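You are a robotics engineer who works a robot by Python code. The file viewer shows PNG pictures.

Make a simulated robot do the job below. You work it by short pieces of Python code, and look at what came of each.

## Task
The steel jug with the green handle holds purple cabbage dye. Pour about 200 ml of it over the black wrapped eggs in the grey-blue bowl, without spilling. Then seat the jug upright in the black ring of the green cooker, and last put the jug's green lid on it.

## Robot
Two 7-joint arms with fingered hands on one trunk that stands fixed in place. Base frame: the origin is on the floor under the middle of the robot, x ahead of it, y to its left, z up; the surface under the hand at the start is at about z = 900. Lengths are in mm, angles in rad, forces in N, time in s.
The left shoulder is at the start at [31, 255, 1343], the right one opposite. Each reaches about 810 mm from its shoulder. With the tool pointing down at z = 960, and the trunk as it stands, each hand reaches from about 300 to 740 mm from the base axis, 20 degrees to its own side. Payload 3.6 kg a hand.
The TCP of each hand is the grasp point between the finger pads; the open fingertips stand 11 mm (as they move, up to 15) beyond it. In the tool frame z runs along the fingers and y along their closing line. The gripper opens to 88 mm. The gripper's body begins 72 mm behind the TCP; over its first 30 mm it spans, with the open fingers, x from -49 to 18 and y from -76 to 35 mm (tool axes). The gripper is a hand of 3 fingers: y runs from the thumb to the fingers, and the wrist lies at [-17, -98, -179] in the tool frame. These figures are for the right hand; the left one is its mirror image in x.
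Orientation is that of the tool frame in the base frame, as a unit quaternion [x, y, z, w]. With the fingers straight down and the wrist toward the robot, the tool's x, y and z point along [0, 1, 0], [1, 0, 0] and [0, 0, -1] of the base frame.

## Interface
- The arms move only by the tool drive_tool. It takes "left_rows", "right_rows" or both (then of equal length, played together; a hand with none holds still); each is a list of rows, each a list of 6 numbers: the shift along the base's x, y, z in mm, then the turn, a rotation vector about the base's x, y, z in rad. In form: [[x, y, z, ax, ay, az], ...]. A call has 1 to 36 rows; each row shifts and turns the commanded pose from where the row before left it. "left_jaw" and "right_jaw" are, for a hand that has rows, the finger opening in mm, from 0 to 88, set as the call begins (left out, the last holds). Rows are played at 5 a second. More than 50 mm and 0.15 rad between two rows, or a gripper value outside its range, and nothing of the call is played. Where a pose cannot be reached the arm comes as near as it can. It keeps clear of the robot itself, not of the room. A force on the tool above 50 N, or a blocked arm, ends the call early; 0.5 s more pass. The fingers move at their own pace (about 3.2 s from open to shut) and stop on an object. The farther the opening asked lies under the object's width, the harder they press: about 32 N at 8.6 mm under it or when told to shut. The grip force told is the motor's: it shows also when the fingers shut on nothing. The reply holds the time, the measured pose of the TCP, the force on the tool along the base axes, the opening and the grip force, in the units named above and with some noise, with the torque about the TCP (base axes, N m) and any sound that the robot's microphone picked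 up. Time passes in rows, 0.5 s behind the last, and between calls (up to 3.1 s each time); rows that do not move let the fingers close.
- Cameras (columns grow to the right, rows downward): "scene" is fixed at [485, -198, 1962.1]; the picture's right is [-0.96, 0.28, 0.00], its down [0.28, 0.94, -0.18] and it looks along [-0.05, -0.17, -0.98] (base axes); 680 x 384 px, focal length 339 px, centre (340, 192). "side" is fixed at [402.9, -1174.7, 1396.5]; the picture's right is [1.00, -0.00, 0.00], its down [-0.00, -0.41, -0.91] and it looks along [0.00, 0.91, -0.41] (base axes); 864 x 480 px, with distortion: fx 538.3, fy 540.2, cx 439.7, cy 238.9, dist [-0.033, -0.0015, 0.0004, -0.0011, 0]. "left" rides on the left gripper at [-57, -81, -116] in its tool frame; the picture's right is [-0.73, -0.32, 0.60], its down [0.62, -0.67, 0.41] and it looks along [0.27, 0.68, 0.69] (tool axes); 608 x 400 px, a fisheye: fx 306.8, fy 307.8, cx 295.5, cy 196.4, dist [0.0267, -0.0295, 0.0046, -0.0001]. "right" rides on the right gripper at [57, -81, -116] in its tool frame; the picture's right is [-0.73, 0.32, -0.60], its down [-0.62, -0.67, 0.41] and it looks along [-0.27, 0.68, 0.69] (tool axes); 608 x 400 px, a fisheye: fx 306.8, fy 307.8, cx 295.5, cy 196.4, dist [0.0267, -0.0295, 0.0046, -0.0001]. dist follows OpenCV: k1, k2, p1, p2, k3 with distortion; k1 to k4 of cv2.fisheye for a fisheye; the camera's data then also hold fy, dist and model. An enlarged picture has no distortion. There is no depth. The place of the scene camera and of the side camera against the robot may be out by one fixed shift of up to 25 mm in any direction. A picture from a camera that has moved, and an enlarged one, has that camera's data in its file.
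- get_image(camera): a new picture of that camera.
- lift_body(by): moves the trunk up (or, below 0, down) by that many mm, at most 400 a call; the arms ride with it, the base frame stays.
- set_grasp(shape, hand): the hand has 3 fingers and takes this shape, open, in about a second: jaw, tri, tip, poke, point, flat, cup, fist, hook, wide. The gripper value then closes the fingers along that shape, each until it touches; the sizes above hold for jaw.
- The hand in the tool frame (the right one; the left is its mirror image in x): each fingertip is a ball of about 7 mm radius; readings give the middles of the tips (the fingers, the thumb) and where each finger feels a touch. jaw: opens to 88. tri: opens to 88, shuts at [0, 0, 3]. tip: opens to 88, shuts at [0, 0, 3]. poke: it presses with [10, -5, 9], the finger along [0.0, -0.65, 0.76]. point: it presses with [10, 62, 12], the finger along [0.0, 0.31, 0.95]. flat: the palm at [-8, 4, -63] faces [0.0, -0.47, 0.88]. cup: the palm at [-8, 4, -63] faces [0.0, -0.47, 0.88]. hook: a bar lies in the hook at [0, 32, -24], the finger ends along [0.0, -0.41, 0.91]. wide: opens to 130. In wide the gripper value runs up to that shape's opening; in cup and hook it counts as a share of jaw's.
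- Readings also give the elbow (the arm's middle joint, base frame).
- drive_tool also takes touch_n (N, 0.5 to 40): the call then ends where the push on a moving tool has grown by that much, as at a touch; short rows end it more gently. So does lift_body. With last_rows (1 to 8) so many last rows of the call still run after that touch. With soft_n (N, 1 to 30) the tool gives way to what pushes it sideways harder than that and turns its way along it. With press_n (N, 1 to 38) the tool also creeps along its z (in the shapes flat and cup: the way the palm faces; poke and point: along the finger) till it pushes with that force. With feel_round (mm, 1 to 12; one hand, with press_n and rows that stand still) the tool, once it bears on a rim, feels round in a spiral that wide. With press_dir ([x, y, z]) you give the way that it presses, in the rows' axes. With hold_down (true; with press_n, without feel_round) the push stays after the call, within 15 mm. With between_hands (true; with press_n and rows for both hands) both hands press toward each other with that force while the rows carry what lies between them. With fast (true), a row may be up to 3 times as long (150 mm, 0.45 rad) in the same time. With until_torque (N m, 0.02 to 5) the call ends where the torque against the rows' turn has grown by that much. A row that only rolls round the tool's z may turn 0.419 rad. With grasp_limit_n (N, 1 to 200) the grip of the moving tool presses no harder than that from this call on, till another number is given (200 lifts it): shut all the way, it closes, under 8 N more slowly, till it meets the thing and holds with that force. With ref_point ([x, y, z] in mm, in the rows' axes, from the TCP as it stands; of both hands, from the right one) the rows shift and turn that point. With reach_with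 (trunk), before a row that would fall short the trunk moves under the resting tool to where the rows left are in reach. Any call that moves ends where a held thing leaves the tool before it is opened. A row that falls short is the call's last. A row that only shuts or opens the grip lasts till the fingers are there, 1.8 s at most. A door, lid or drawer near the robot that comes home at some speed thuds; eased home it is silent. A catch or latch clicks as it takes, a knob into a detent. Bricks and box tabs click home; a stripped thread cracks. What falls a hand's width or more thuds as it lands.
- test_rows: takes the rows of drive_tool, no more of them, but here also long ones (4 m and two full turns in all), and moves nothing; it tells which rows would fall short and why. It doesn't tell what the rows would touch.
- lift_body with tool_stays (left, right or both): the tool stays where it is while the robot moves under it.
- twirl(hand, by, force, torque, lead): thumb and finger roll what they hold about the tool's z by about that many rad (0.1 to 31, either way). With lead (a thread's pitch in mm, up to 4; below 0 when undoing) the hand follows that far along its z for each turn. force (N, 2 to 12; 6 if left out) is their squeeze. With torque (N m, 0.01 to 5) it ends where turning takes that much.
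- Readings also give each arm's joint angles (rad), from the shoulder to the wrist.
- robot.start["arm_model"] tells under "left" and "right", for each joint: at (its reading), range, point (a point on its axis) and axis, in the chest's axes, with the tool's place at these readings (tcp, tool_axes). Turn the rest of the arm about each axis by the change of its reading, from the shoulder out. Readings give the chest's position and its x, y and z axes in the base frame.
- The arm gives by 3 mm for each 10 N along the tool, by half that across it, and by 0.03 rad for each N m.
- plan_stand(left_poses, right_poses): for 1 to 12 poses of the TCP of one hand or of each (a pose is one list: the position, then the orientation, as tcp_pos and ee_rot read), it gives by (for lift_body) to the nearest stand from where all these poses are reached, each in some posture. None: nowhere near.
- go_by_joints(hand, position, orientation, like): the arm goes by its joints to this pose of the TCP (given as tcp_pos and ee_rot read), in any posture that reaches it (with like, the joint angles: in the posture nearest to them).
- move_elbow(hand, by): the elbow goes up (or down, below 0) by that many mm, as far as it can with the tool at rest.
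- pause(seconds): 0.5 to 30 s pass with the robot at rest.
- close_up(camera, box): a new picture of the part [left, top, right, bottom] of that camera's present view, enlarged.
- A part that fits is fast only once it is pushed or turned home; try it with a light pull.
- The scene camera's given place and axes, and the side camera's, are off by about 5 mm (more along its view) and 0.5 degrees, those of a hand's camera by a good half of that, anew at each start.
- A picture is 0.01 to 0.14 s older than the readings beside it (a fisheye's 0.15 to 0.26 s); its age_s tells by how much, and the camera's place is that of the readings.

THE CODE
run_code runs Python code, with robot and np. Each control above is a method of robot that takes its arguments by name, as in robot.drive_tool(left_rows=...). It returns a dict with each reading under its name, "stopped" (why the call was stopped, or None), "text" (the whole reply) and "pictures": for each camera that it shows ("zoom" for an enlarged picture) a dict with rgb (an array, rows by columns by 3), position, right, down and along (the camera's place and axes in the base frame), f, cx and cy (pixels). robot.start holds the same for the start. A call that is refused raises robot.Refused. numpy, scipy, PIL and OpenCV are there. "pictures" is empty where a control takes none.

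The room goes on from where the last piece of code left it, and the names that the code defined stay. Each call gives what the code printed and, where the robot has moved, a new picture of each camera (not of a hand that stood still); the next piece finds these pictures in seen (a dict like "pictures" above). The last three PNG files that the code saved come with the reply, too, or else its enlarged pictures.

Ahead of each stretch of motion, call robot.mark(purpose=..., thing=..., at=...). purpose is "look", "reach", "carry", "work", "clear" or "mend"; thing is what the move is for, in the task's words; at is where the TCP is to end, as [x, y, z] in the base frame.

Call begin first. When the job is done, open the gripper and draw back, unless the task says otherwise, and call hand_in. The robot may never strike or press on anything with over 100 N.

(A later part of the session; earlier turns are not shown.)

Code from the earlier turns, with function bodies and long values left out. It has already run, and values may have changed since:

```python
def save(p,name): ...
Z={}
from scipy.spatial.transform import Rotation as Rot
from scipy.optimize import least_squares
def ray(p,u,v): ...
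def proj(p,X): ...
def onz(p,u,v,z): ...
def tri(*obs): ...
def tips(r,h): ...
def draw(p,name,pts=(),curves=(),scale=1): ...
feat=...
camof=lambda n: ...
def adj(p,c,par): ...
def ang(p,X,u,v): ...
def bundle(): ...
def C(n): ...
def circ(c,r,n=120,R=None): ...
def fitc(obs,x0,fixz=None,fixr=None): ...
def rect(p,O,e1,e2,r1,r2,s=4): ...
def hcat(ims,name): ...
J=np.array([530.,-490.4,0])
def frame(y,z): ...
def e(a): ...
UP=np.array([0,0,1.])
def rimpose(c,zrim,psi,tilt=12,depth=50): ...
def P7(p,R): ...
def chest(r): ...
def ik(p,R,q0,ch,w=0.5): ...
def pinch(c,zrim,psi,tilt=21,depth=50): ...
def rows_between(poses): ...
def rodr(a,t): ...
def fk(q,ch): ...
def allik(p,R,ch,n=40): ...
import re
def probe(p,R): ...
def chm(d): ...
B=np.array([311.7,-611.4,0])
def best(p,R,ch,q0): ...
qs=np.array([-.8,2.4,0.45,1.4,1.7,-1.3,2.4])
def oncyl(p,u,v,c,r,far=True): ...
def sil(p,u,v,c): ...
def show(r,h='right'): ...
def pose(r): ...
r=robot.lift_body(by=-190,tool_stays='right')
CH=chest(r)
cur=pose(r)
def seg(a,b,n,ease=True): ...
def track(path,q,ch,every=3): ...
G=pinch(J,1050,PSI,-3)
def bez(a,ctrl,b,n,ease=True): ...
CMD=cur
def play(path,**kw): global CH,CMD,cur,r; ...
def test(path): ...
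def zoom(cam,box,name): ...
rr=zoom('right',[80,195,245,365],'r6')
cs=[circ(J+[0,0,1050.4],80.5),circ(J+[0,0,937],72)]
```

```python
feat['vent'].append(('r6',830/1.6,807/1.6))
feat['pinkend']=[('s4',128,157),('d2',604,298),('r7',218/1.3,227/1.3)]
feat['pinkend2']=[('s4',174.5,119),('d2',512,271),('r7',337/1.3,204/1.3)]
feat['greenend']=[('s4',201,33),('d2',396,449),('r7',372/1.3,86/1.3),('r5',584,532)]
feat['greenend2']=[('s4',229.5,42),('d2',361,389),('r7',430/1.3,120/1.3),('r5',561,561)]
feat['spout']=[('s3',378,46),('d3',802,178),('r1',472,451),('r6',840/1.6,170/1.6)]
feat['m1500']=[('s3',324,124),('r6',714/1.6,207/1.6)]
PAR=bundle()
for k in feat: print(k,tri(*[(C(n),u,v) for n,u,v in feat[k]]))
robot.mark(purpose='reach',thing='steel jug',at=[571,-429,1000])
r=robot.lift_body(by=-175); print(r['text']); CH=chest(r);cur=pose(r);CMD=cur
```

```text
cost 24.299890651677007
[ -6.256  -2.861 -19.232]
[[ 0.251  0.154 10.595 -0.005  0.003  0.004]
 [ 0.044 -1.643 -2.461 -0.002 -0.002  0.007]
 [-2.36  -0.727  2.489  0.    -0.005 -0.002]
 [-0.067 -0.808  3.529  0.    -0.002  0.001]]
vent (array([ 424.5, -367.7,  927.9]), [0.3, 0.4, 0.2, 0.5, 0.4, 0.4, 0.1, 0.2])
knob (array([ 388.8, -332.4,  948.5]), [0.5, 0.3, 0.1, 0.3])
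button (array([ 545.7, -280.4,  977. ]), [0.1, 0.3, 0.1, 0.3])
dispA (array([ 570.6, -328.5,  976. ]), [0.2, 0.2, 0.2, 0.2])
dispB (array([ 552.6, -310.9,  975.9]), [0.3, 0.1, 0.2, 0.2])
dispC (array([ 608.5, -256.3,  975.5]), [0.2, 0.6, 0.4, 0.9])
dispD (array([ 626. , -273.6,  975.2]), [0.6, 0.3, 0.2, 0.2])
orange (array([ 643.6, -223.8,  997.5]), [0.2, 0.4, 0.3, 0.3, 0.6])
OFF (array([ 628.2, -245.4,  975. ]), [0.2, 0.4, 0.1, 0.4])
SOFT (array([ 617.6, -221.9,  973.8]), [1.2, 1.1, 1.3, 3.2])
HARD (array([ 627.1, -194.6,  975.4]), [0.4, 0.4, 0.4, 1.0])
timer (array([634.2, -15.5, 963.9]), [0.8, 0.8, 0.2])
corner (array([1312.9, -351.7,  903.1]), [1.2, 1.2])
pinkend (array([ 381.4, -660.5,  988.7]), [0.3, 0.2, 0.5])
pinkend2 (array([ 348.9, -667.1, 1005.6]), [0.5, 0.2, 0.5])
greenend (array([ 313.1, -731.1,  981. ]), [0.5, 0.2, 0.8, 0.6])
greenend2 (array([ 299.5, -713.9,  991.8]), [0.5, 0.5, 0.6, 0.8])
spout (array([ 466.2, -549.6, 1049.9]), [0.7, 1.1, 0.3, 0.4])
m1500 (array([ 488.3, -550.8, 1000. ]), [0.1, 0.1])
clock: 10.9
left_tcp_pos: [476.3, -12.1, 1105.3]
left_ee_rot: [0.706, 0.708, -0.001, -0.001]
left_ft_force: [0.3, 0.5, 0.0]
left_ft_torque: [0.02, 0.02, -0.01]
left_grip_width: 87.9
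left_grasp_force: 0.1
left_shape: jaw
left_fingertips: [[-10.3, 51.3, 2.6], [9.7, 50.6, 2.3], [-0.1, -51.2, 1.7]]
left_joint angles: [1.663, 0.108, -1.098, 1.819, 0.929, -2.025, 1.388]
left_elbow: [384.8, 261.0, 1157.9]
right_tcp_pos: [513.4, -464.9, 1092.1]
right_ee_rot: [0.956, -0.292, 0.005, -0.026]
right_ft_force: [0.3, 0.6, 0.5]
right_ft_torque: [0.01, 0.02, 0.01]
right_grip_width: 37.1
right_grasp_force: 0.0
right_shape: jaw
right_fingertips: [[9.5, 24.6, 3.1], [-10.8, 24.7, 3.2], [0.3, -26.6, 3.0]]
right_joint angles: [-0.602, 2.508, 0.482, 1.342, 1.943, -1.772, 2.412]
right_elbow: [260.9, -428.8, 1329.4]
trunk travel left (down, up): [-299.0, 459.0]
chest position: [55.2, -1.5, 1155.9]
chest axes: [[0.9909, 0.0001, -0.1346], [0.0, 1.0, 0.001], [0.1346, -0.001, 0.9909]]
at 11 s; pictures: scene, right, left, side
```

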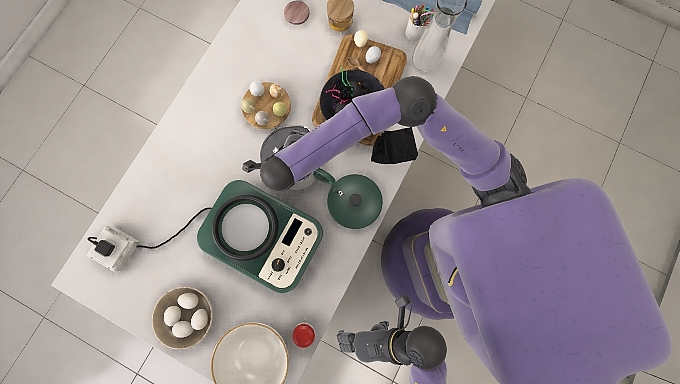

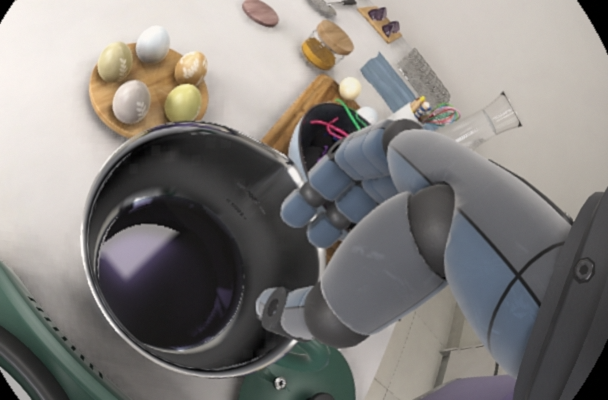

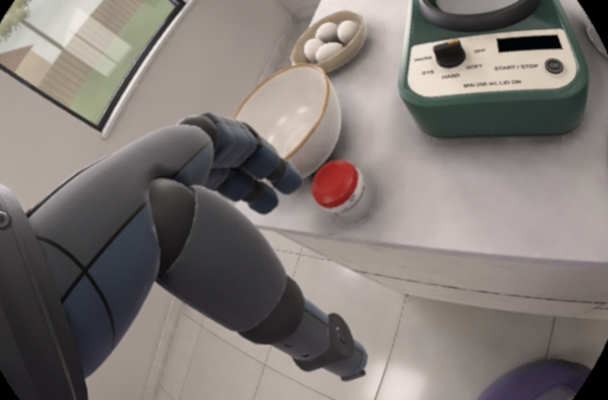

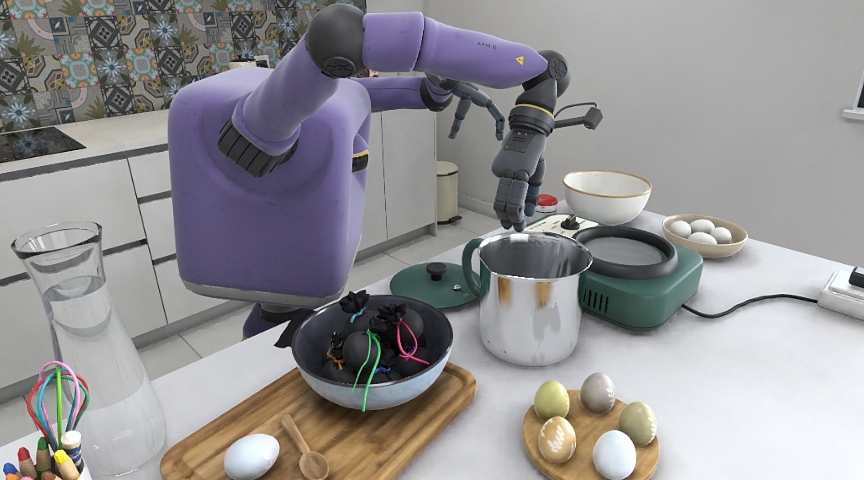

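```python
zoom('right',[70,110,340,390],'r8')
rim=fitc([(C('s2'),[(149,176),(158,122),(193,74),(160,238),(192,283),(240,308),(285,314),(340,304),(390,274),(424,230),(436,178)]),
 (C('d1'),[(598,156),(572,117),(510,94),(420,83),(340,92),(291,135),(570,188),(520,206)]),
 (C('r6'),[(x/1.6,y/1.6) for x,y in [(178,455),(510,771),(902,385),(570,86),(290,208),(260,677),(800,641)]]),
 (C('r1'),[(281,252),(292,207),(320,177),(365,167),(420,180),(470,217),(290,300),(315,350)])],[530,-490,1050,80]); print('rim',rim)
J=np.r_[rim[0][:2],0];ZR=rim[0][2]
draw(C('r8'),'r8',curves=[circ(rim[0][:3],rim[0][3])],scale=1.5)
for psi,tilt in ((50,-6),(54,-5),(56,-3),(58,-3),(60,0),(64,0)):
    g=pinch(J,ZR,psi,tilt,52); path=seg(CMD,(g[0]+[0,0,80],g[1]),4)+seg((g[0]+[0,0,80],g[1]),g,4)
    print(psi,tilt,test(path)[:160],best(*g,CH,qs)[1:])
```

```text
rim (array([ 530.3, -488.2, 1049.6,   81. ]), array([-0.6,  1.2,  1.2,  0.7,  1.9,  0.6, -0.6, -1.1, -0.7,  0.2, -0.2, -0.6,  0.1, -1.5, -1.5,  0.1, -0.1, -1.8, -0.9, -0.2,  0.3,  0.2, -0.5, -0.6,  0.4,
        0.7,  0.4, -0.6, -0.6, -0.4,  0.9,  0.1,  0.6,  0.9]))
50 -6 every row is in reach (np.float64(0.36268908431213626), np.float64(0.013518162759393881), np.int64(2))
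54 -5 every row is in reach (np.float64(0.28242609311547734), np.float64(0.02938566145120758), np.int64(2))
56 -3 every row is in reach (np.float64(0.2931937127120255), np.float64(0.02439824053241413), np.int64(2))
58 -3 every row is in reach (np.float64(0.24514372581716504), np.float64(0.03711539561482402), np.int64(2))
60 0 every row is in reach (np.float64(0.27818190814438815), np.float64(0.02486693307848853), np.int64(2))
64 0 every row is in reach (np.float64(0.19529389553674315), np.float64(0.05082111209852247), np.int64(2))
at 11 s; pictures: scene, side, r8.png
```

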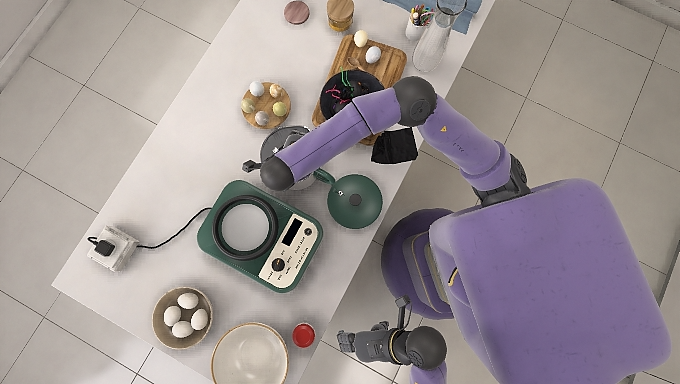

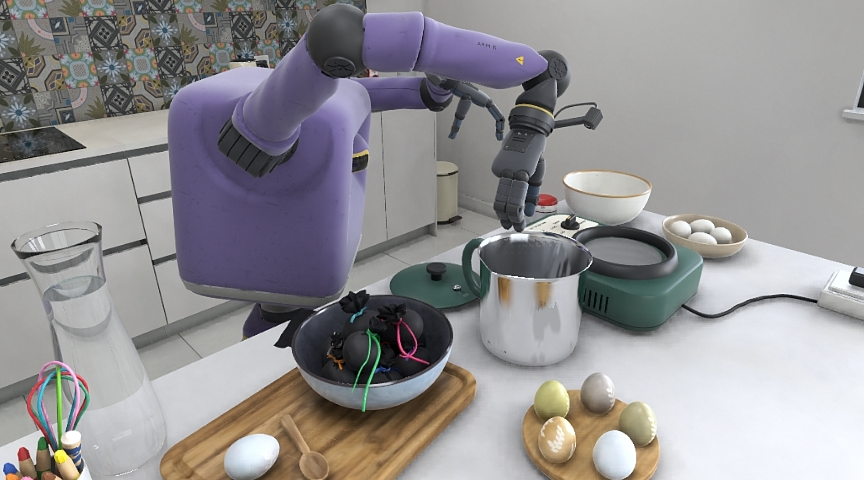

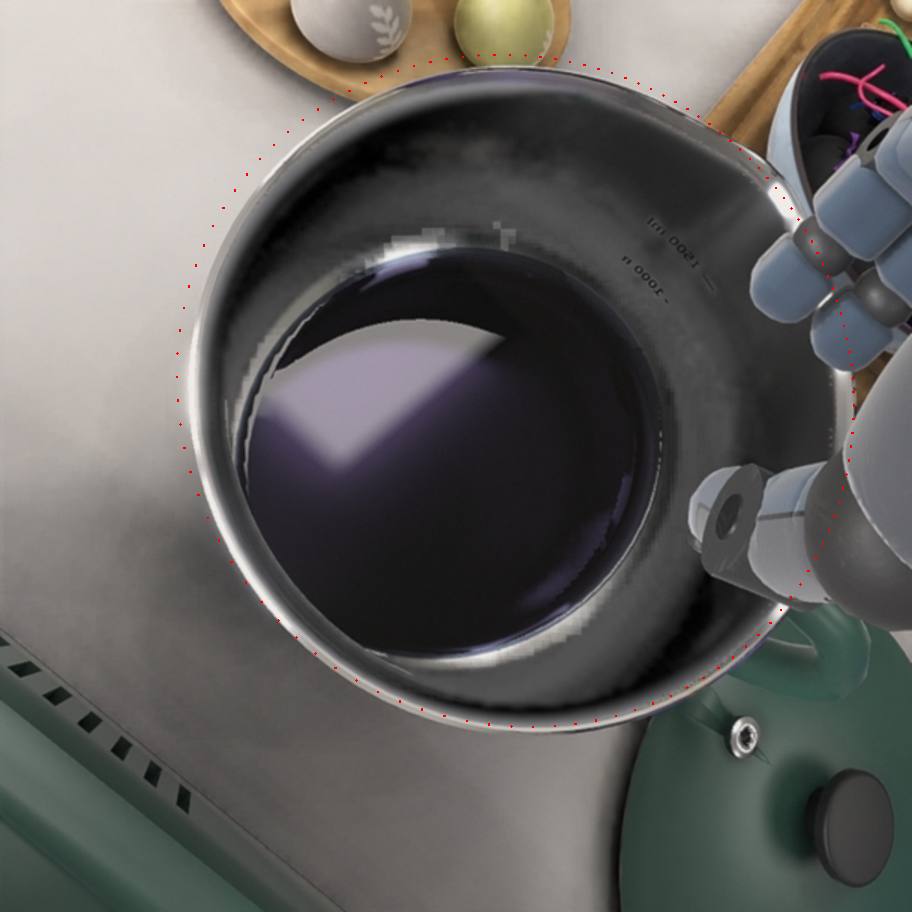

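```python
J=np.array([529.3,-487.4,0]);PSI=57
def pinch(c,zrim,psi,tilt=21,depth=56):
    t=np.radians(tilt); z=-UP*np.cos(t)-e(psi)*np.sin(t)
    return np.array([c[0],c[1],zrim-depth])+73.8*e(psi),frame(-e(psi),z)
G=pinch(J,ZR,PSI,-1.5)
pre=(G[0]+[0,0,45]+2*e(PSI),G[1])
path=bez(CMD,[G[0]+[0,0,100],G[0]+[0,0,95]],pre,9)
path2=seg(pre,G,5)
print(test(path+path2))
robot.mark(purpose='reach',thing='steel jug',at=G[0].tolist())
play(path)
```

```text
every row is in reach
None t 13.0 tcp [570.2, -423.6, 1037.8] [0.959, -0.284, 0.004, -0.01] F [0.6, -0.2, -0.3] T [-0.02, 0.01, -0.03] w 37.1 g 0.0 q [-1.005, 2.548, 0.939, 1.1, 1.679, -1.915, 2.466] elbow [322.5, -412.6, 1253.3]
["right joints allow a turn about the tool's z of: [0.0, -3.84]"] err [-0.4  0.2 -0.8] [-0.005  0.001  0.   ]
at 13 s; pictures: scene, right, side
```

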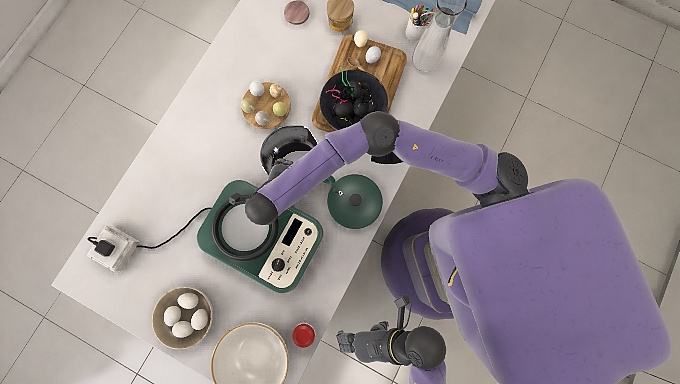

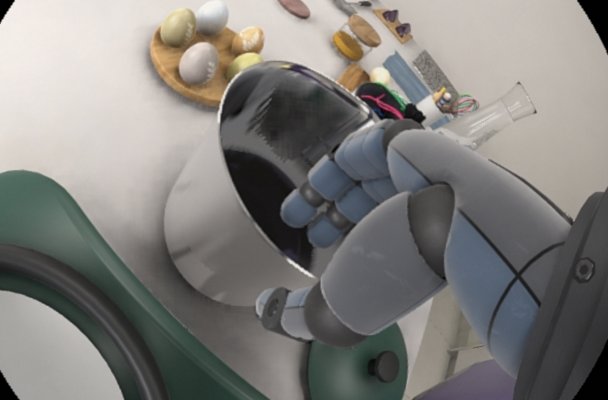

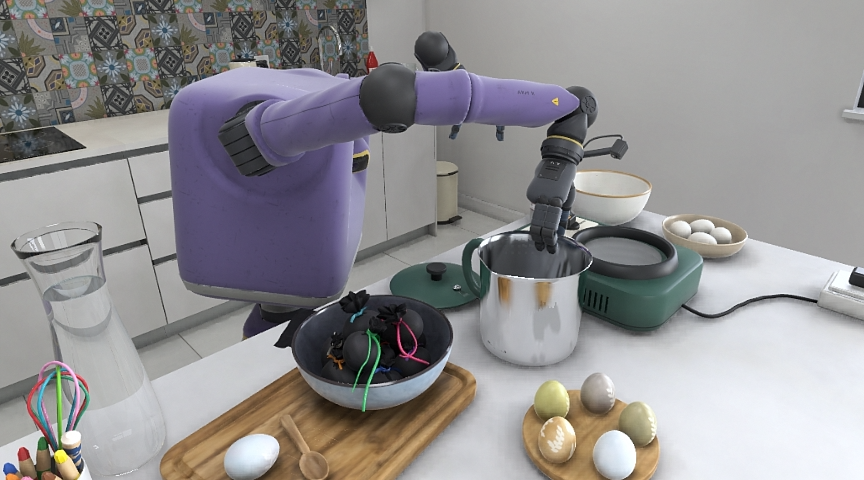

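```python
zoom('scene',[310,60,400,140],'s9')
play(path2,touch_n=5)
r0=robot.pause(seconds=3); print(r0['text'])
zoom('right',[170,20,420,350],'r9');draw(C('r9'),'r9',curves=[circ(J+[0,0,ZR],80.5,240)],scale=1.3)
```

```text
None t 15.2 tcp [568.2, -425.5, 993.4] [0.958, -0.286, 0.006, -0.01] F [-0.2, -0.3, 0.1] T [0.03, 0.02, 0.0] w 37.1 g 0.0 q [-1.066, 2.543, 0.885, 1.131, 1.695, -1.812, 2.515] elbow [329.0, -413.8, 1239.6]
["right joints allow a turn about the tool's z of: [0.175, -3.84]"] err [-1.3  0.  -0.2] [-0.006 -0.003 -0.004]
clock: 18.2
left_tcp_pos: [476.4, -12.1, 1104.0]
left_ee_rot: [0.706, 0.708, -0.001, -0.001]
left_ft_force: [-0.1, 0.9, 0.8]
left_mean force: [0.02, 0.03, -0.13]
left_ft_torque: [0.03, 0.01, 0.0]
left_grip_width: 87.9
left_grasp_force: 0.1
left_shape: jaw
left_fingertips: [[-10.3, 51.3, 2.6], [9.7, 50.6, 2.3], [-0.1, -51.2, 1.7]]
left_joint angles: [1.656, 0.112, -1.103, 1.82, 0.923, -2.018, 1.388]
left_elbow: [382.8, 262.4, 1157.1]
right_tcp_pos: [568.2, -425.4, 993.6]
right_ee_rot: [0.958, -0.285, 0.005, -0.011]
right_ft_force: [0.5, -0.1, 0.1]
right_mean force: [-0.07, -0.11, -0.01]
right_ft_torque: [0.0, 0.01, -0.01]
right_grip_width: 37.1
right_grasp_force: 0.0
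right_shape: jaw
right_fingertips: [[9.5, 24.6, 3.1], [-10.8, 24.7, 3.2], [0.3, -26.6, 3.0]]
right_joint angles: [-1.066, 2.543, 0.885, 1.131, 1.695, -1.813, 2.515]
right_elbow: [329.0, -413.8, 1239.6]
trunk travel left (down, up): [-299.0, 459.0]
chest position: [54.3, -1.2, 1158.5]
chest axes: [[0.9912, 0.0001, -0.1327], [0.0, 1.0, 0.0009], [0.1327, -0.0009, 0.9912]]
at 18 s; pictures: scene, right, side, s9.png, r9.png
```

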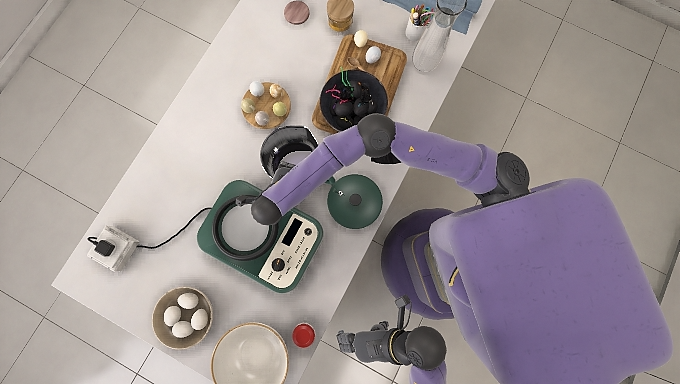

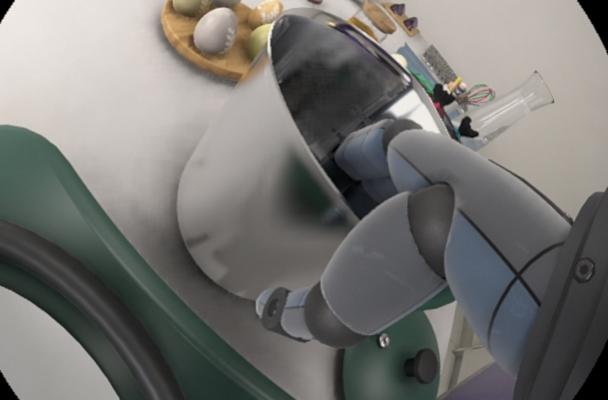

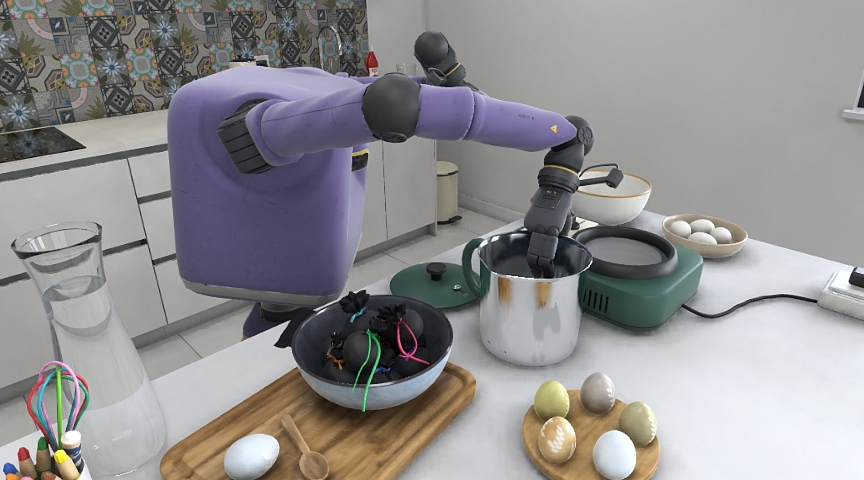

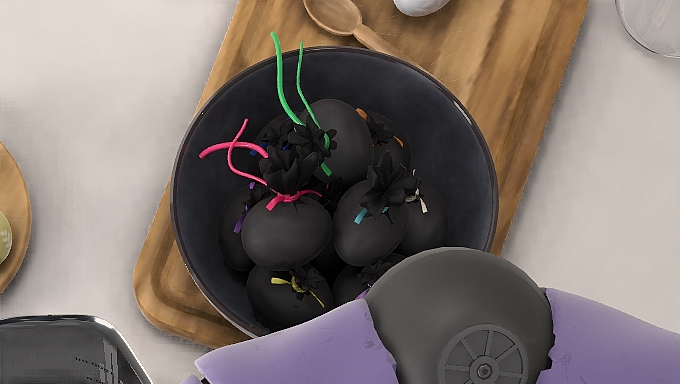

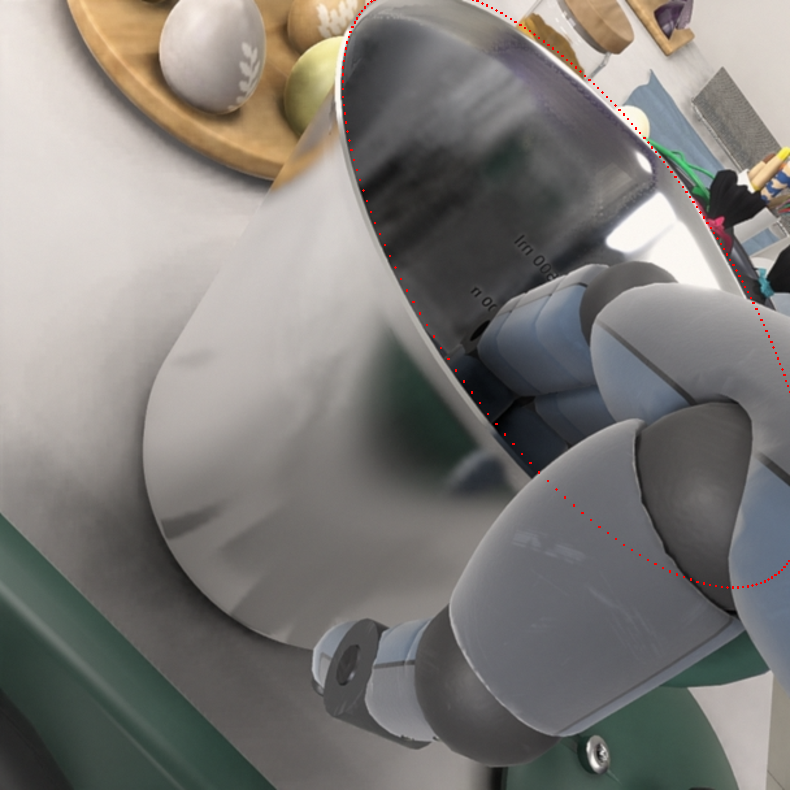

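```python
play([CMD]*3,right_jaw=0); print(r['text'])
```

```text
None t 21.0 tcp [567.5, -426.8, 992.9] [0.958, -0.287, 0.004, -0.008] F [-4.3, -3.5, 0.4] T [-0.04, 0.05, 0.02] w 3.2 g 31.9 q [-1.068, 2.545, 0.883, 1.127, 1.695, -1.815, 2.513] elbow [330.7, -409.9, 1239.9]
["right joints allow a turn about the tool's z of: [0.175, -3.84]"] err [-2.  -1.3 -0.7] [-0.009  0.002 -0.006]
clock: 21.0
left_tcp_pos: [476.2, -12.3, 1104.1]
left_ee_rot: [0.706, 0.708, -0.001, -0.001]
left_ft_force: [0.2, 0.0, 0.1]
left_mean force: [0.0, 0.04, -0.14]
left_ft_torque: [0.0, 0.04, 0.02]
left_grip_width: 87.9
left_grasp_force: 0.0
left_shape: jaw
left_fingertips: [[-10.3, 51.3, 2.6], [9.7, 50.6, 2.3], [-0.1, -51.2, 1.7]]
left_joint angles: [1.656, 0.112, -1.103, 1.82, 0.923, -2.018, 1.388]
left_elbow: [386.9, 262.1, 1155.2]
right_tcp_pos: [567.5, -426.8, 992.9]
right_ee_rot: [0.958, -0.287, 0.004, -0.008]
right_ft_force: [-4.3, -3.5, 0.4]
right_mean force: [-0.9, -0.89, 0.26]
right_ft_torque: [-0.04, 0.05, 0.02]
right_grip_width: 3.2
right_grasp_force: 31.9
right_shape: jaw
right_fingertips: [[9.4, 4.7, 2.0], [-9.2, 4.0, 1.7], [0.6, -8.1, -0.1]]
right_touch: [[10.1, 0.6, 2.0], [-10.3, 0.1, 3.1], [1.2, -3.3, 0.1]]
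right_joint angles: [-1.068, 2.545, 0.883, 1.127, 1.695, -1.815, 2.513]
right_elbow: [330.7, -409.9, 1239.9]
right joints allow a turn about the tool's z of: [0.175, -3.84]
trunk travel left (down, up): [-299.0, 459.0]
chest position: [53.8, -1.6, 1158.5]
chest axes: [[0.9912, 0.0001, -0.1323], [0.0001, 1.0, 0.0013], [0.1323, -0.0013, 0.9912]]
at 21 s; pictures: scene, right, side
```

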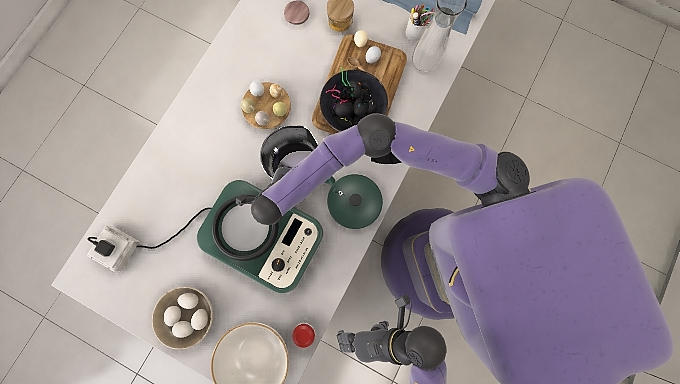

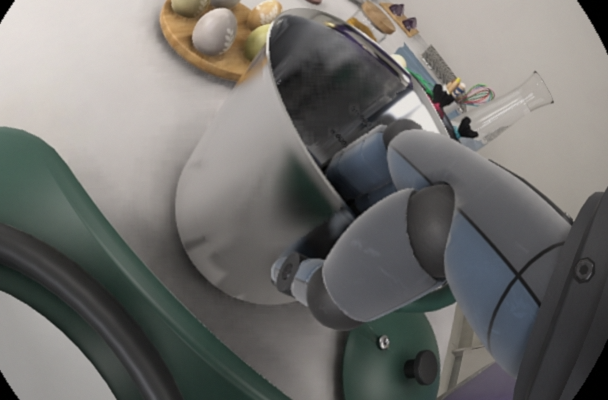

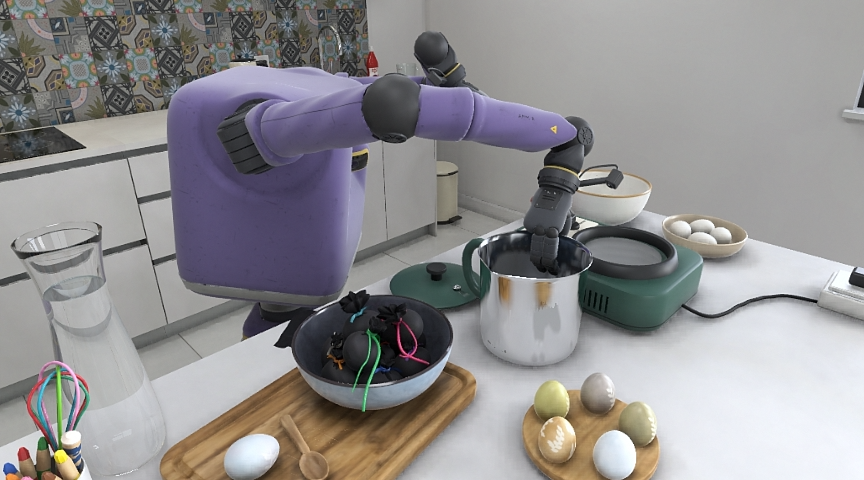

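```python
def arc(a):
    a=np.radians(a); return (G[0]-e(PSI)*(140*(1-np.cos(a))+91*np.sin(a))+UP*(140*np.sin(a)-91*(1-np.cos(a))),G[1])
s=(1-np.cos(np.pi*np.linspace(0,1,17)[1:]))/2
path=[(arc(23*t)[0]+UP*12*t*t,G[1]) for t in s]
print(test(path))
robot.mark(purpose='carry',thing='steel jug',at=[400,-485,1190])
play(path)
r1=robot.pause(seconds=2); print('\n'.join(l for l in r1['text'].split('\n') if not l.startswith('left')))
zoom('side',[410,130,640,380],'d10');
```

```text
every row is in reach
None t 24.7 tcp [544.0, -464.3, 1052.4] [0.958, -0.286, 0.007, -0.018] F [0.3, 0.1, -10.9] T [0.37, -0.36, -0.01] w 1.8 g 32.4 q [-0.867, 2.443, 0.794, 1.222, 1.719, -1.855, 2.435] elbow [291.1, -438.9, 1274.0]
["right joints allow a turn about the tool's z of: [0.349, -4.014]"] err [-0.1  0.4 -0.7] [ 0.009 -0.009 -0.004]
clock: 26.7
right_tcp_pos: [544.0, -464.3, 1052.5]
right_ee_rot: [0.958, -0.286, 0.007, -0.018]
right_ft_force: [-0.3, 0.3, -11.6]
right_mean force: [0.01, -0.02, -11.7]
right_ft_torque: [0.37, -0.34, 0.0]
right_grip_width: 1.9
right_grasp_force: 32.4
right_shape: jaw
right_fingertips: [[10.1, 3.4, 2.3], [-10.5, 3.6, 2.9], [0.6, -8.1, -0.1]]
right_touch: [[10.4, 0.1, 0.9], [-9.3, -0.3, 0.6], [0.9, -2.7, 1.6]]
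right_joint angles: [-0.867, 2.443, 0.794, 1.222, 1.719, -1.855, 2.435]
right_elbow: [291.1, -438.9, 1274.0]
trunk travel left (down, up): [-299.0, 459.0]
chest position: [55.8, -2.9, 1156.7]
chest axes: [[0.9909, 0.0003, -0.1349], [0.0, 1.0, 0.0019], [0.1349, -0.0019, 0.9909]]
at 27 s; pictures: scene, right, side, d10.png
```

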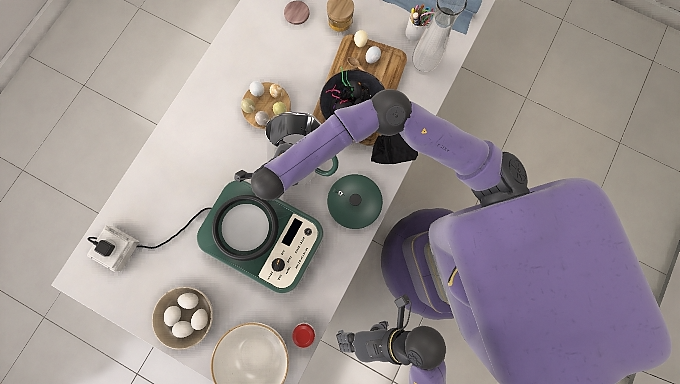

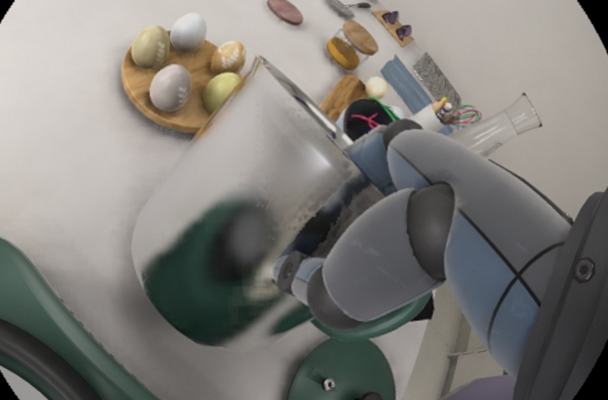

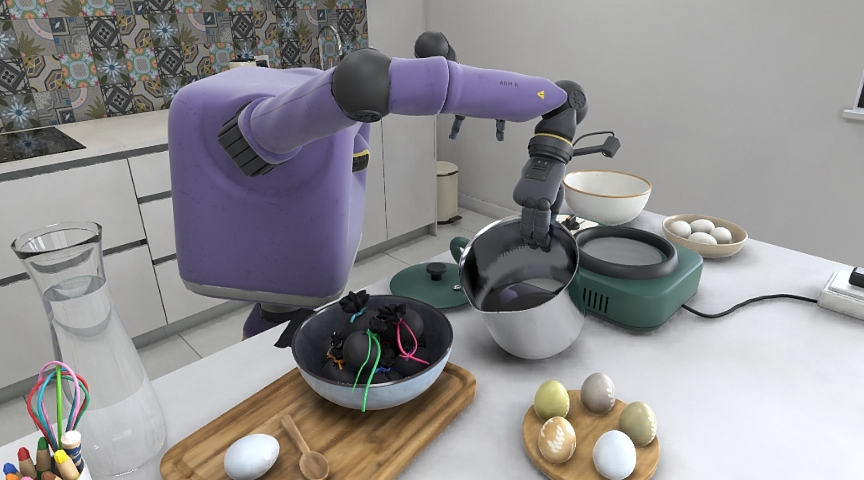

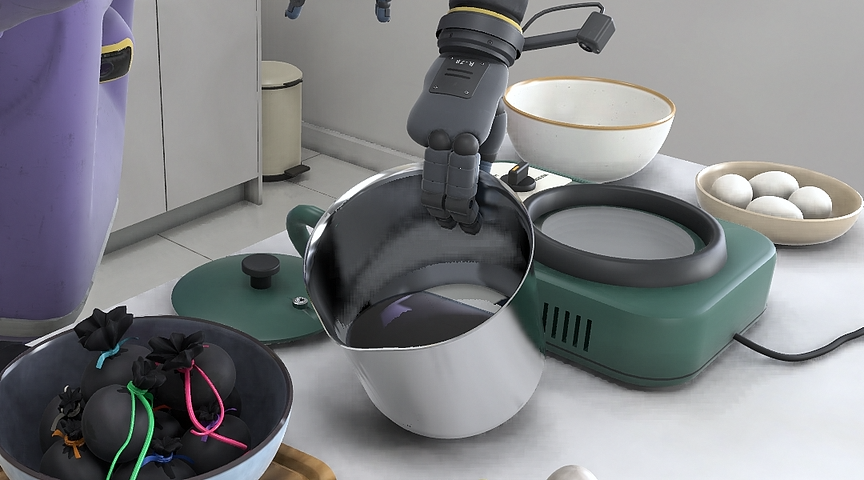

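```python
pts=[(149,176),(158,122),(193,74),(240,45),(290,36.5),(330,36),(358,36),(371,42),(381,51),(400,82),(420,116),(432,146),(436,178),(424,230),(390,274),(340,304),(285,314),(240,308),(192,283),(160,238)]
for u,v in pts:
    X=onz(C('s2'),u,v,ZR)-np.array([530.8,-488.7,0]); print(round((np.degrees(np.arctan2(X[1],X[0]))+136+180)%360-180),round(np.hypot(*X[:2]),1),end='; ')
zoom('scene',[245,95,355,195],'s10');zoom('right',[115,40,440,370],'r10');zoom('side',[440,205,600,370],'d10');
```

```text
120 79.8; 98 81.6; 74 81.6; 52 81.7; 31 80.7; 15 83.5; 5 88.7; 0 88.8; -5 87.3; -19 80.7; -36 79.4; -49 80.5; -63 81.4; -84 81.9; -107 80.9; -130 80.4; -152 80.7; -170 81.7; 169 82.7; 147 81.3;
at 27 s; pictures: s10.png, r10.png, d10.png
```

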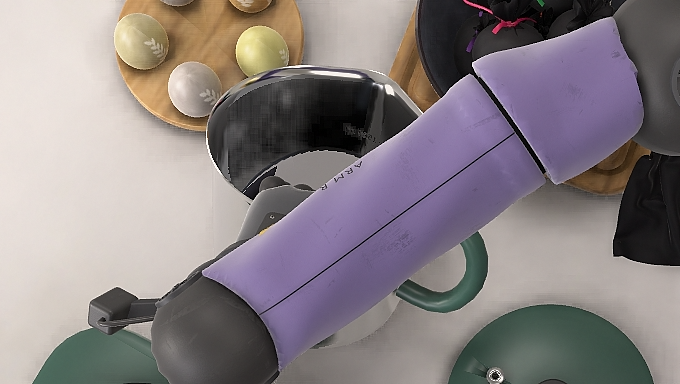

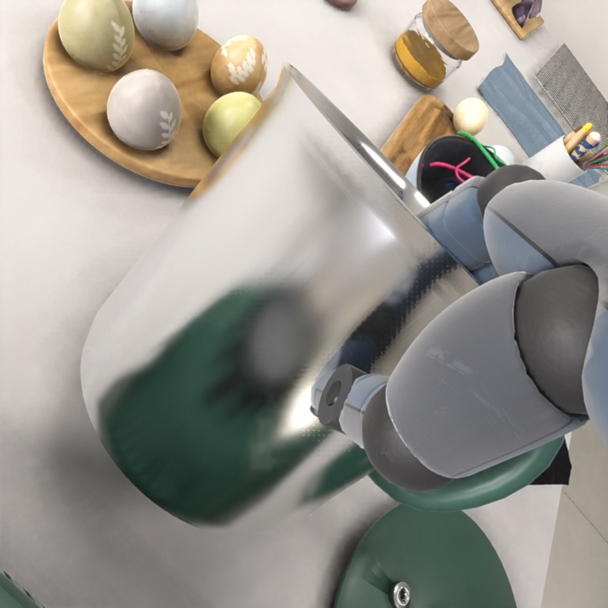

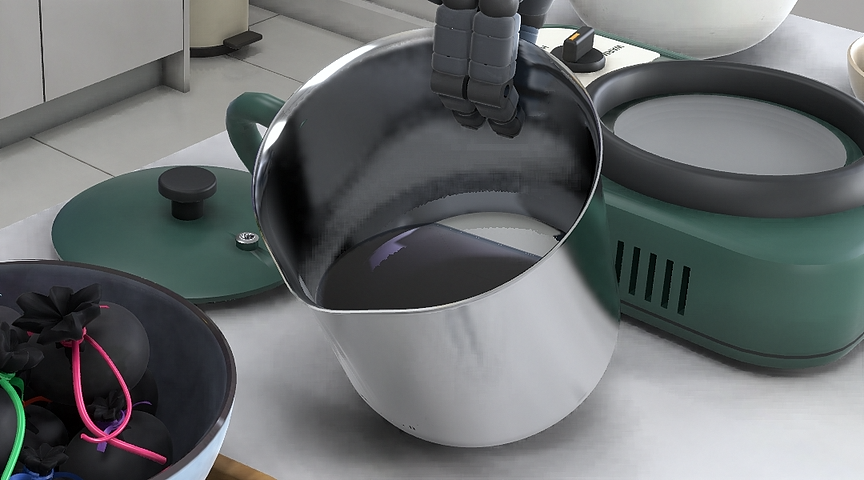

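```python
from scipy.spatial import ConvexHull
aa=np.radians(np.arange(-180,180,2.))
rr_=np.interp(abs(np.degrees(aa)),[0,5,15,22,33,50,180],[89,88,83,80.8,80,80.8,80.8])
RIM=np.c_[rr_*np.cos(aa),rr_*np.sin(aa),0*aa]
def body(H=148.5,rb=73.0,rc=10):
    L=[circ([0,0,-18],76.2,72)]
    for t in np.linspace(0,np.pi/2,6): L.append(circ([0,0,-H+rc-rc*np.sin(t)],rb-rc+rc*np.cos(t),72))
    return np.vstack(L)
def pdist(Q,pts):
    A=Q;Bq=np.roll(Q,-1,0);D=Bq-A;out=[]
    for x in np.array(pts,float):
        t=np.clip(((x-A)*D).sum(1)/(D*D).sum(1),0,1);E=x-(A+t[:,None]*D);d=np.linalg.norm(E,axis=1);i=d.argmin()
        out.append(d[i]*np.sign(D[i,0]*E[i,1]-D[i,1]*E[i,0]))
    return np.array(out)
def jres(c,R,rims,sils,BODY):
    o=[]
    for n,pts in rims:
        p=C(n);o.append(pdist(proj(p,R.apply(RIM)+c),pts)*((c-p['position'])@p['along'])/p['f'])
    for n,pts in sils:
        p=C(n);Q=proj(p,R.apply(BODY)+c);o.append(pdist(Q[ConvexHull(Q).vertices],pts)*((c+R.apply([0,0,-100])-p['position'])@p['along'])/p['f'])
    return np.concatenate(o)
R0=Rot.from_euler('z',-136,degrees=True);c0=np.array([530.3,-488.2,ZR])
sil0=[('d1',[(445,441),(310,385),(350,419),(520,425),(550,395),(559,370),(298.5,350)]),('s2',[(318,346),(380,333),(260,329)]),('r1',[(313,503),(197,390),(230,465)])]
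s=least_squares(lambda x:jres(c0,R0,[],sil0,body(*x)),[148,73,10]);print(s.x,s.fun)
BODY=body(*s.x)
def fitjug(rims,sils,c,R,name=None):
    s=least_squares(lambda x:np.r_[jres(c+x[:3],Rot.from_rotvec(x[3:]/100)*R,rims,sils,BODY),x*0.01],np.zeros(6),diff_step=None)
    c=c+s.x[:3];R=Rot.from_rotvec(s.x[3:]/100)*R
    a=R.apply([0,0,1]);g=R.inv().apply([0,0,-1]);P=R.apply(RIM)+c;Bd=R.apply(BODY)+c
    print('rms',np.sqrt(np.mean(s.fun[:-6]**2)).round(2),'rim c',c.round(1),'tilt',np.degrees(np.arccos(a[2])).round(1),'dir',np.degrees(np.arctan2(a[1],a[0])).round(1),'low side vs spout',np.degrees(np.arctan2(g[1],g[0])).round(1))
    print(' spout',P[90].round(1),'lowest',Bd[Bd[:,2].argmin()].round(1),'tcp in jug',R.inv().apply(cur[0]-c).round(1),'axis in tool',cur[1].inv().apply(a).round(3),'spout in tool',cur[1].inv().apply(R.apply([1,0,0])).round(3))
    return c,R
cur=pose(r1)
tl=Rot.from_rotvec(np.radians(30)*e(PSI-90))
cj,Rj=fitjug([('d10',[(251,180),(290,96),(350,51),(410,30),(570,67),(603,150),(580,222),(510,283),(400,313),(320,310),(272,260)]),('s10',[(206,132),(232,88),(300,66),(360,69),(384,74),(410,101),(228,182)]),('r10',[(287,65),(350,122),(410,182),(360,158)])],
 [('d10',[(480,447),(400,429),(360,392),(580,408),(619,330),(325,335)]),('r10',[(81,370),(110,460),(215,526),(150,247),(230,143),(330,498)]),('s10',[(340,347),(385,325)])],cur[0]+tl.apply(c0-G[0]),tl*R0)
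draw(C('d10'),'a',curves=[Rj.apply(RIM)+cj,Rj.apply(BODY[72:144])+cj],pts=tips(r1,'right'))
bowl=fitc([(C('s9'),[(170,203),(498,205),(333,46),(215,92),(450,88),(215,306)]),(C('s4'),[(140,305),(200,345),(262,354),(340,334)]),(C('d2'),[(165,240),(684,205),(450,78),(440,372),(250,130),(620,118),(230,333),(620,307)]),(C('r7'),[(x/1.3,y/1.3) for x,y in [(139,350),(350,117),(490,740)]])],[312,-610,996,100]);print('bowl',bowl)
print(tri((C('s9'),389,184),(C('d2'),367,98)),tri((C('s9'),289,168),(C('d2'),491,132)),tri((C('s9'),286,235),(C('d2'),528,182),(C('r7'),348/1.3,438/1.3)),tri((C('s9'),369,225),(C('d2'),385,185)))
```

```text
[147.304  73.602  12.279] [ 0.218 -0.309 -0.188 -0.29   0.928  0.286 -0.04  -0.253 -1.953 -0.01   0.373  1.164 -0.178]
rms 0.94 rim c [ 497.7 -539.  1063. ] tilt 30.2 dir -127.4 low side vs spout 7.3
 spout [ 442.4 -592.8 1018.6] lowest [ 503.8 -526.6  903.2] tcp in jug [-68.7 -17.5 -53. ] axis in tool [-0.034  0.467 -0.883] spout in tool [-0.19   0.865  0.465]
bowl (array([ 311.1, -608.4,  994.4,  100.9]), array([-0.4,  0.1, -0.1,  0.2,  1.8,  0.1,  0.9,  1.4, -0.1, -1.1, -0.1,  0.3, -0.2,  0.3, -0.4, -0.9, -1.1, -0.3, -0.6, -0.4, -0. ]))
(array([ 285.7, -590. , 1033. ]), [1.5, 1.5]) (array([ 338.1, -616.8, 1033.2]), [0.3, 0.3]) (array([ 347.9, -593.7,  996. ]), [1.8, 2.1, 1.3]) (array([ 292.9, -587. ,  989.7]), [1.9, 1.9])
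at 27 s; pictures: a.png
```

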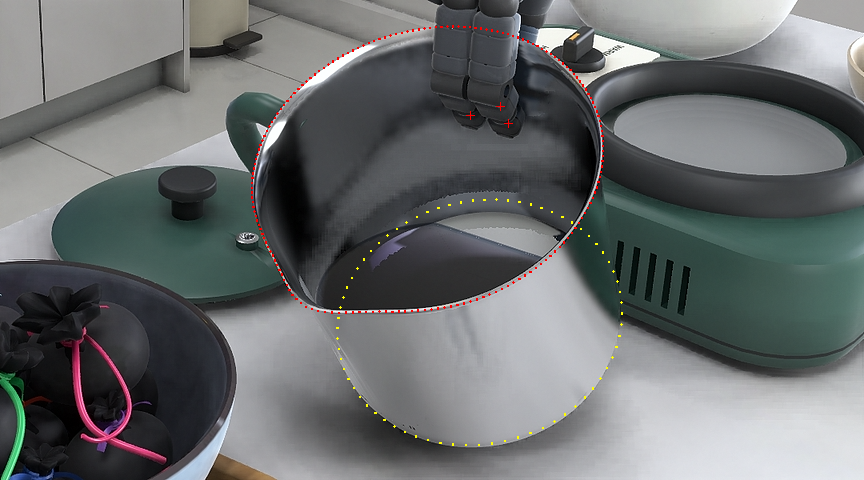

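```python
B=np.array([311.1,-608.4,0])
gx,gy,gz=np.meshgrid(np.arange(-80,80.1,1.5),np.arange(-80,80.1,1.5),np.arange(-145,0,1.)+.5,indexing='ij')
rin=np.interp(gz,[-145,-141,-134,-95,-53,-18,-8,0],[62,69,71.5,72.2,73.2,74.4,75.5,79])
m=np.hypot(gx,gy)<rin;VX=np.c_[gx[m],gy[m],gz[m]];dv=2.25e-3
print('V at start',[(z,round((VX[:,2]<z-ZR).sum()*dv)) for z in (935,937,939,972,1001)])
for th in range(54,76,2):
    t=np.radians(th);h=-VX[:,0]*np.sin(t)+VX[:,2]*np.cos(t)
    print(th,[round((h<-rl*np.sin(t)).sum()*dv) for rl in (88,80,75)],end=' | ')
INH=(Rj.inv().apply(cur[0]-cj),Rj.inv()*cur[1])
def jugR(th,dr,low): return Rot.from_euler('ZYZ',[dr,th,-low],degrees=True)
def hand_for(spout,R): 
    c=np.array(spout)-R.apply(RIM[90]); return c+R.apply(INH[0]),R*INH[1]
DR=-128;SP=B-24*e(DR)+[0,0,1056]
PT64=hand_for(SP,jugR(64,DR,3));print('\n',PT64[0])
tg=(PT64[0],jugR(49,DR,3)*INH[1])
path=bez(CMD,[CMD[0]+[0,0,110],tg[0]+[90,15,10]],tg,30)
print(test(path+seg(tg,(tg[0],jugR(100,DR,3)*INH[1]),6)))
def clear(p):
    R=p[1]*INH[1].inv();c=p[0]-R.apply(INH[0]);P=R.apply(np.vstack([BODY,RIM]+[circ([0,0,z],75,72) for z in (-40,-60,-80,-100,-120)]))+c
    d=lambda Q:np.linalg.norm(P[:,None]-np.atleast_2d(Q)[None],axis=2).min()
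    return [round(x) for x in (P[:,2].min(),d(circ(B+[0,0,994],101)),d([348,-594,996])-28,d([338,-617,1033])-16)]
print([clear(p) for p in path[::3]+[PT64,(tg[0],jugR(70,DR,3)*INH[1])]])
```

```text
V at start [(935, 469), (937, 502), (939, 534), (972, 1075), (1001, 1560)]
54 [565, 690, 777] | 56 [495, 618, 703] | 58 [431, 550, 634] | 60 [370, 486, 567] | 62 [314, 425, 504] | 64 [263, 368, 445] | 66 [215, 315, 389] | 68 [171, 265, 336] | 70 [132, 219, 287] | 72 [98, 176, 240] | 74 [67, 137, 196] | 
 [ 390.73  -491.568 1175.171]
every row is in reach
[[906, 40, 65, 88], [917, 49, 69, 88], [940, 59, 77, 89], [966, 67, 86, 89], [989, 69, 91, 87], [1005, 64, 83, 78], [1012, 53, 70, 65], [1014, 40, 54, 53], [1013, 28, 42, 44], [1011, 22, 36, 37], [1009, 36, 35, 17], [1012, 40, 23, 18]]
at 27 s; pictures: scene, side
```

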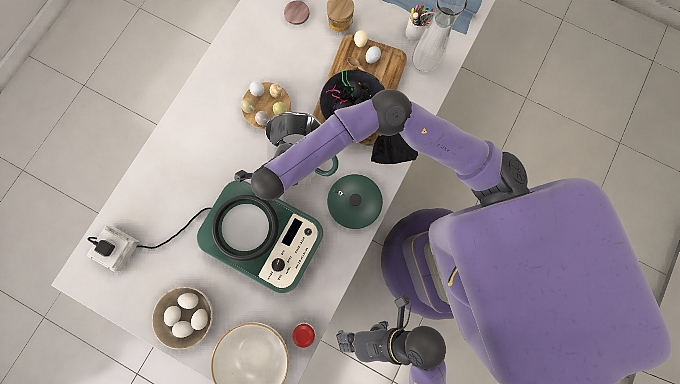

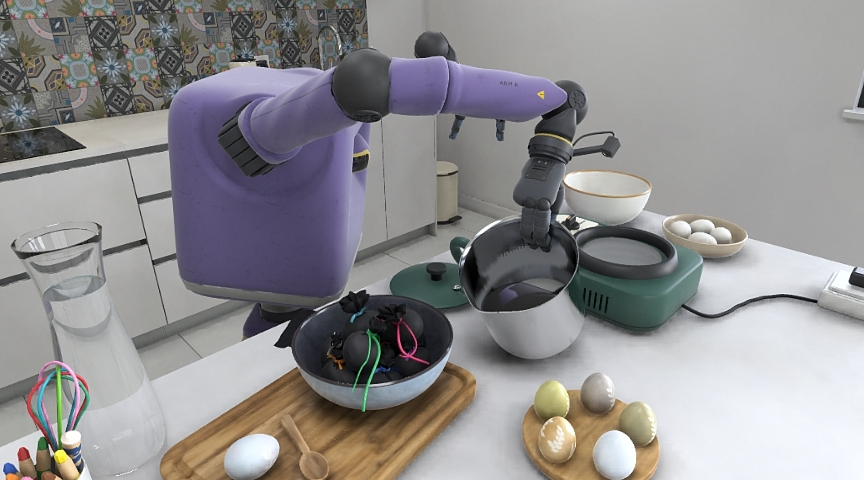

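```python
robot.mark(purpose='carry',thing='steel jug',at=tg[0].tolist())
play(path)
def weigh(sec):
    global cur,rw
    rw=robot.pause(seconds=sec);cur=pose(rw);print('W',rw['right_mean force'],'T',rw['right_ft_torque'],'touch',rw.get('right_touch'),'w',rw['right_grip_width'],'t',rw['clock'],[l for l in rw['text'].split('\n') if not re.match(r'(clock|left_|right_|trunk travel|chest |right joints)',l)]);return -rw['right_mean force'][2]
W0=weigh(5)
zoom('side',[300,120,520,360],'d11');zoom('scene',[290,70,410,190],'s11');zoom('right',[115,40,440,370],'r11');
```

```text
None t 33.2 tcp [388.6, -492.2, 1175.6] [0.948, -0.257, 0.089, -0.163] F [0.0, 0.3, -11.0] T [0.21, -0.19, -0.03] w 1.8 g 31.9 q [0.192, 2.203, 0.164, 1.789, 1.976, -1.773, 2.37] elbow [85.0, -503.2, 1346.2]
["right joints allow a turn about the tool's z of: [1.222, -3.84]"] err [-2.1 -0.6  0.4] [ 0.001 -0.004  0.001]
W [0.05, -0.04, -11.73] T [0.22, -0.18, 0.0] touch [[10.6, 0.4, 0.9], [-10.0, -0.3, 1.0], [1.0, -3.4, 2.0]] w 2.0 t 38.2 []
at 38 s; pictures: scene, right, side, d11.png, s11.png, r11.png
```

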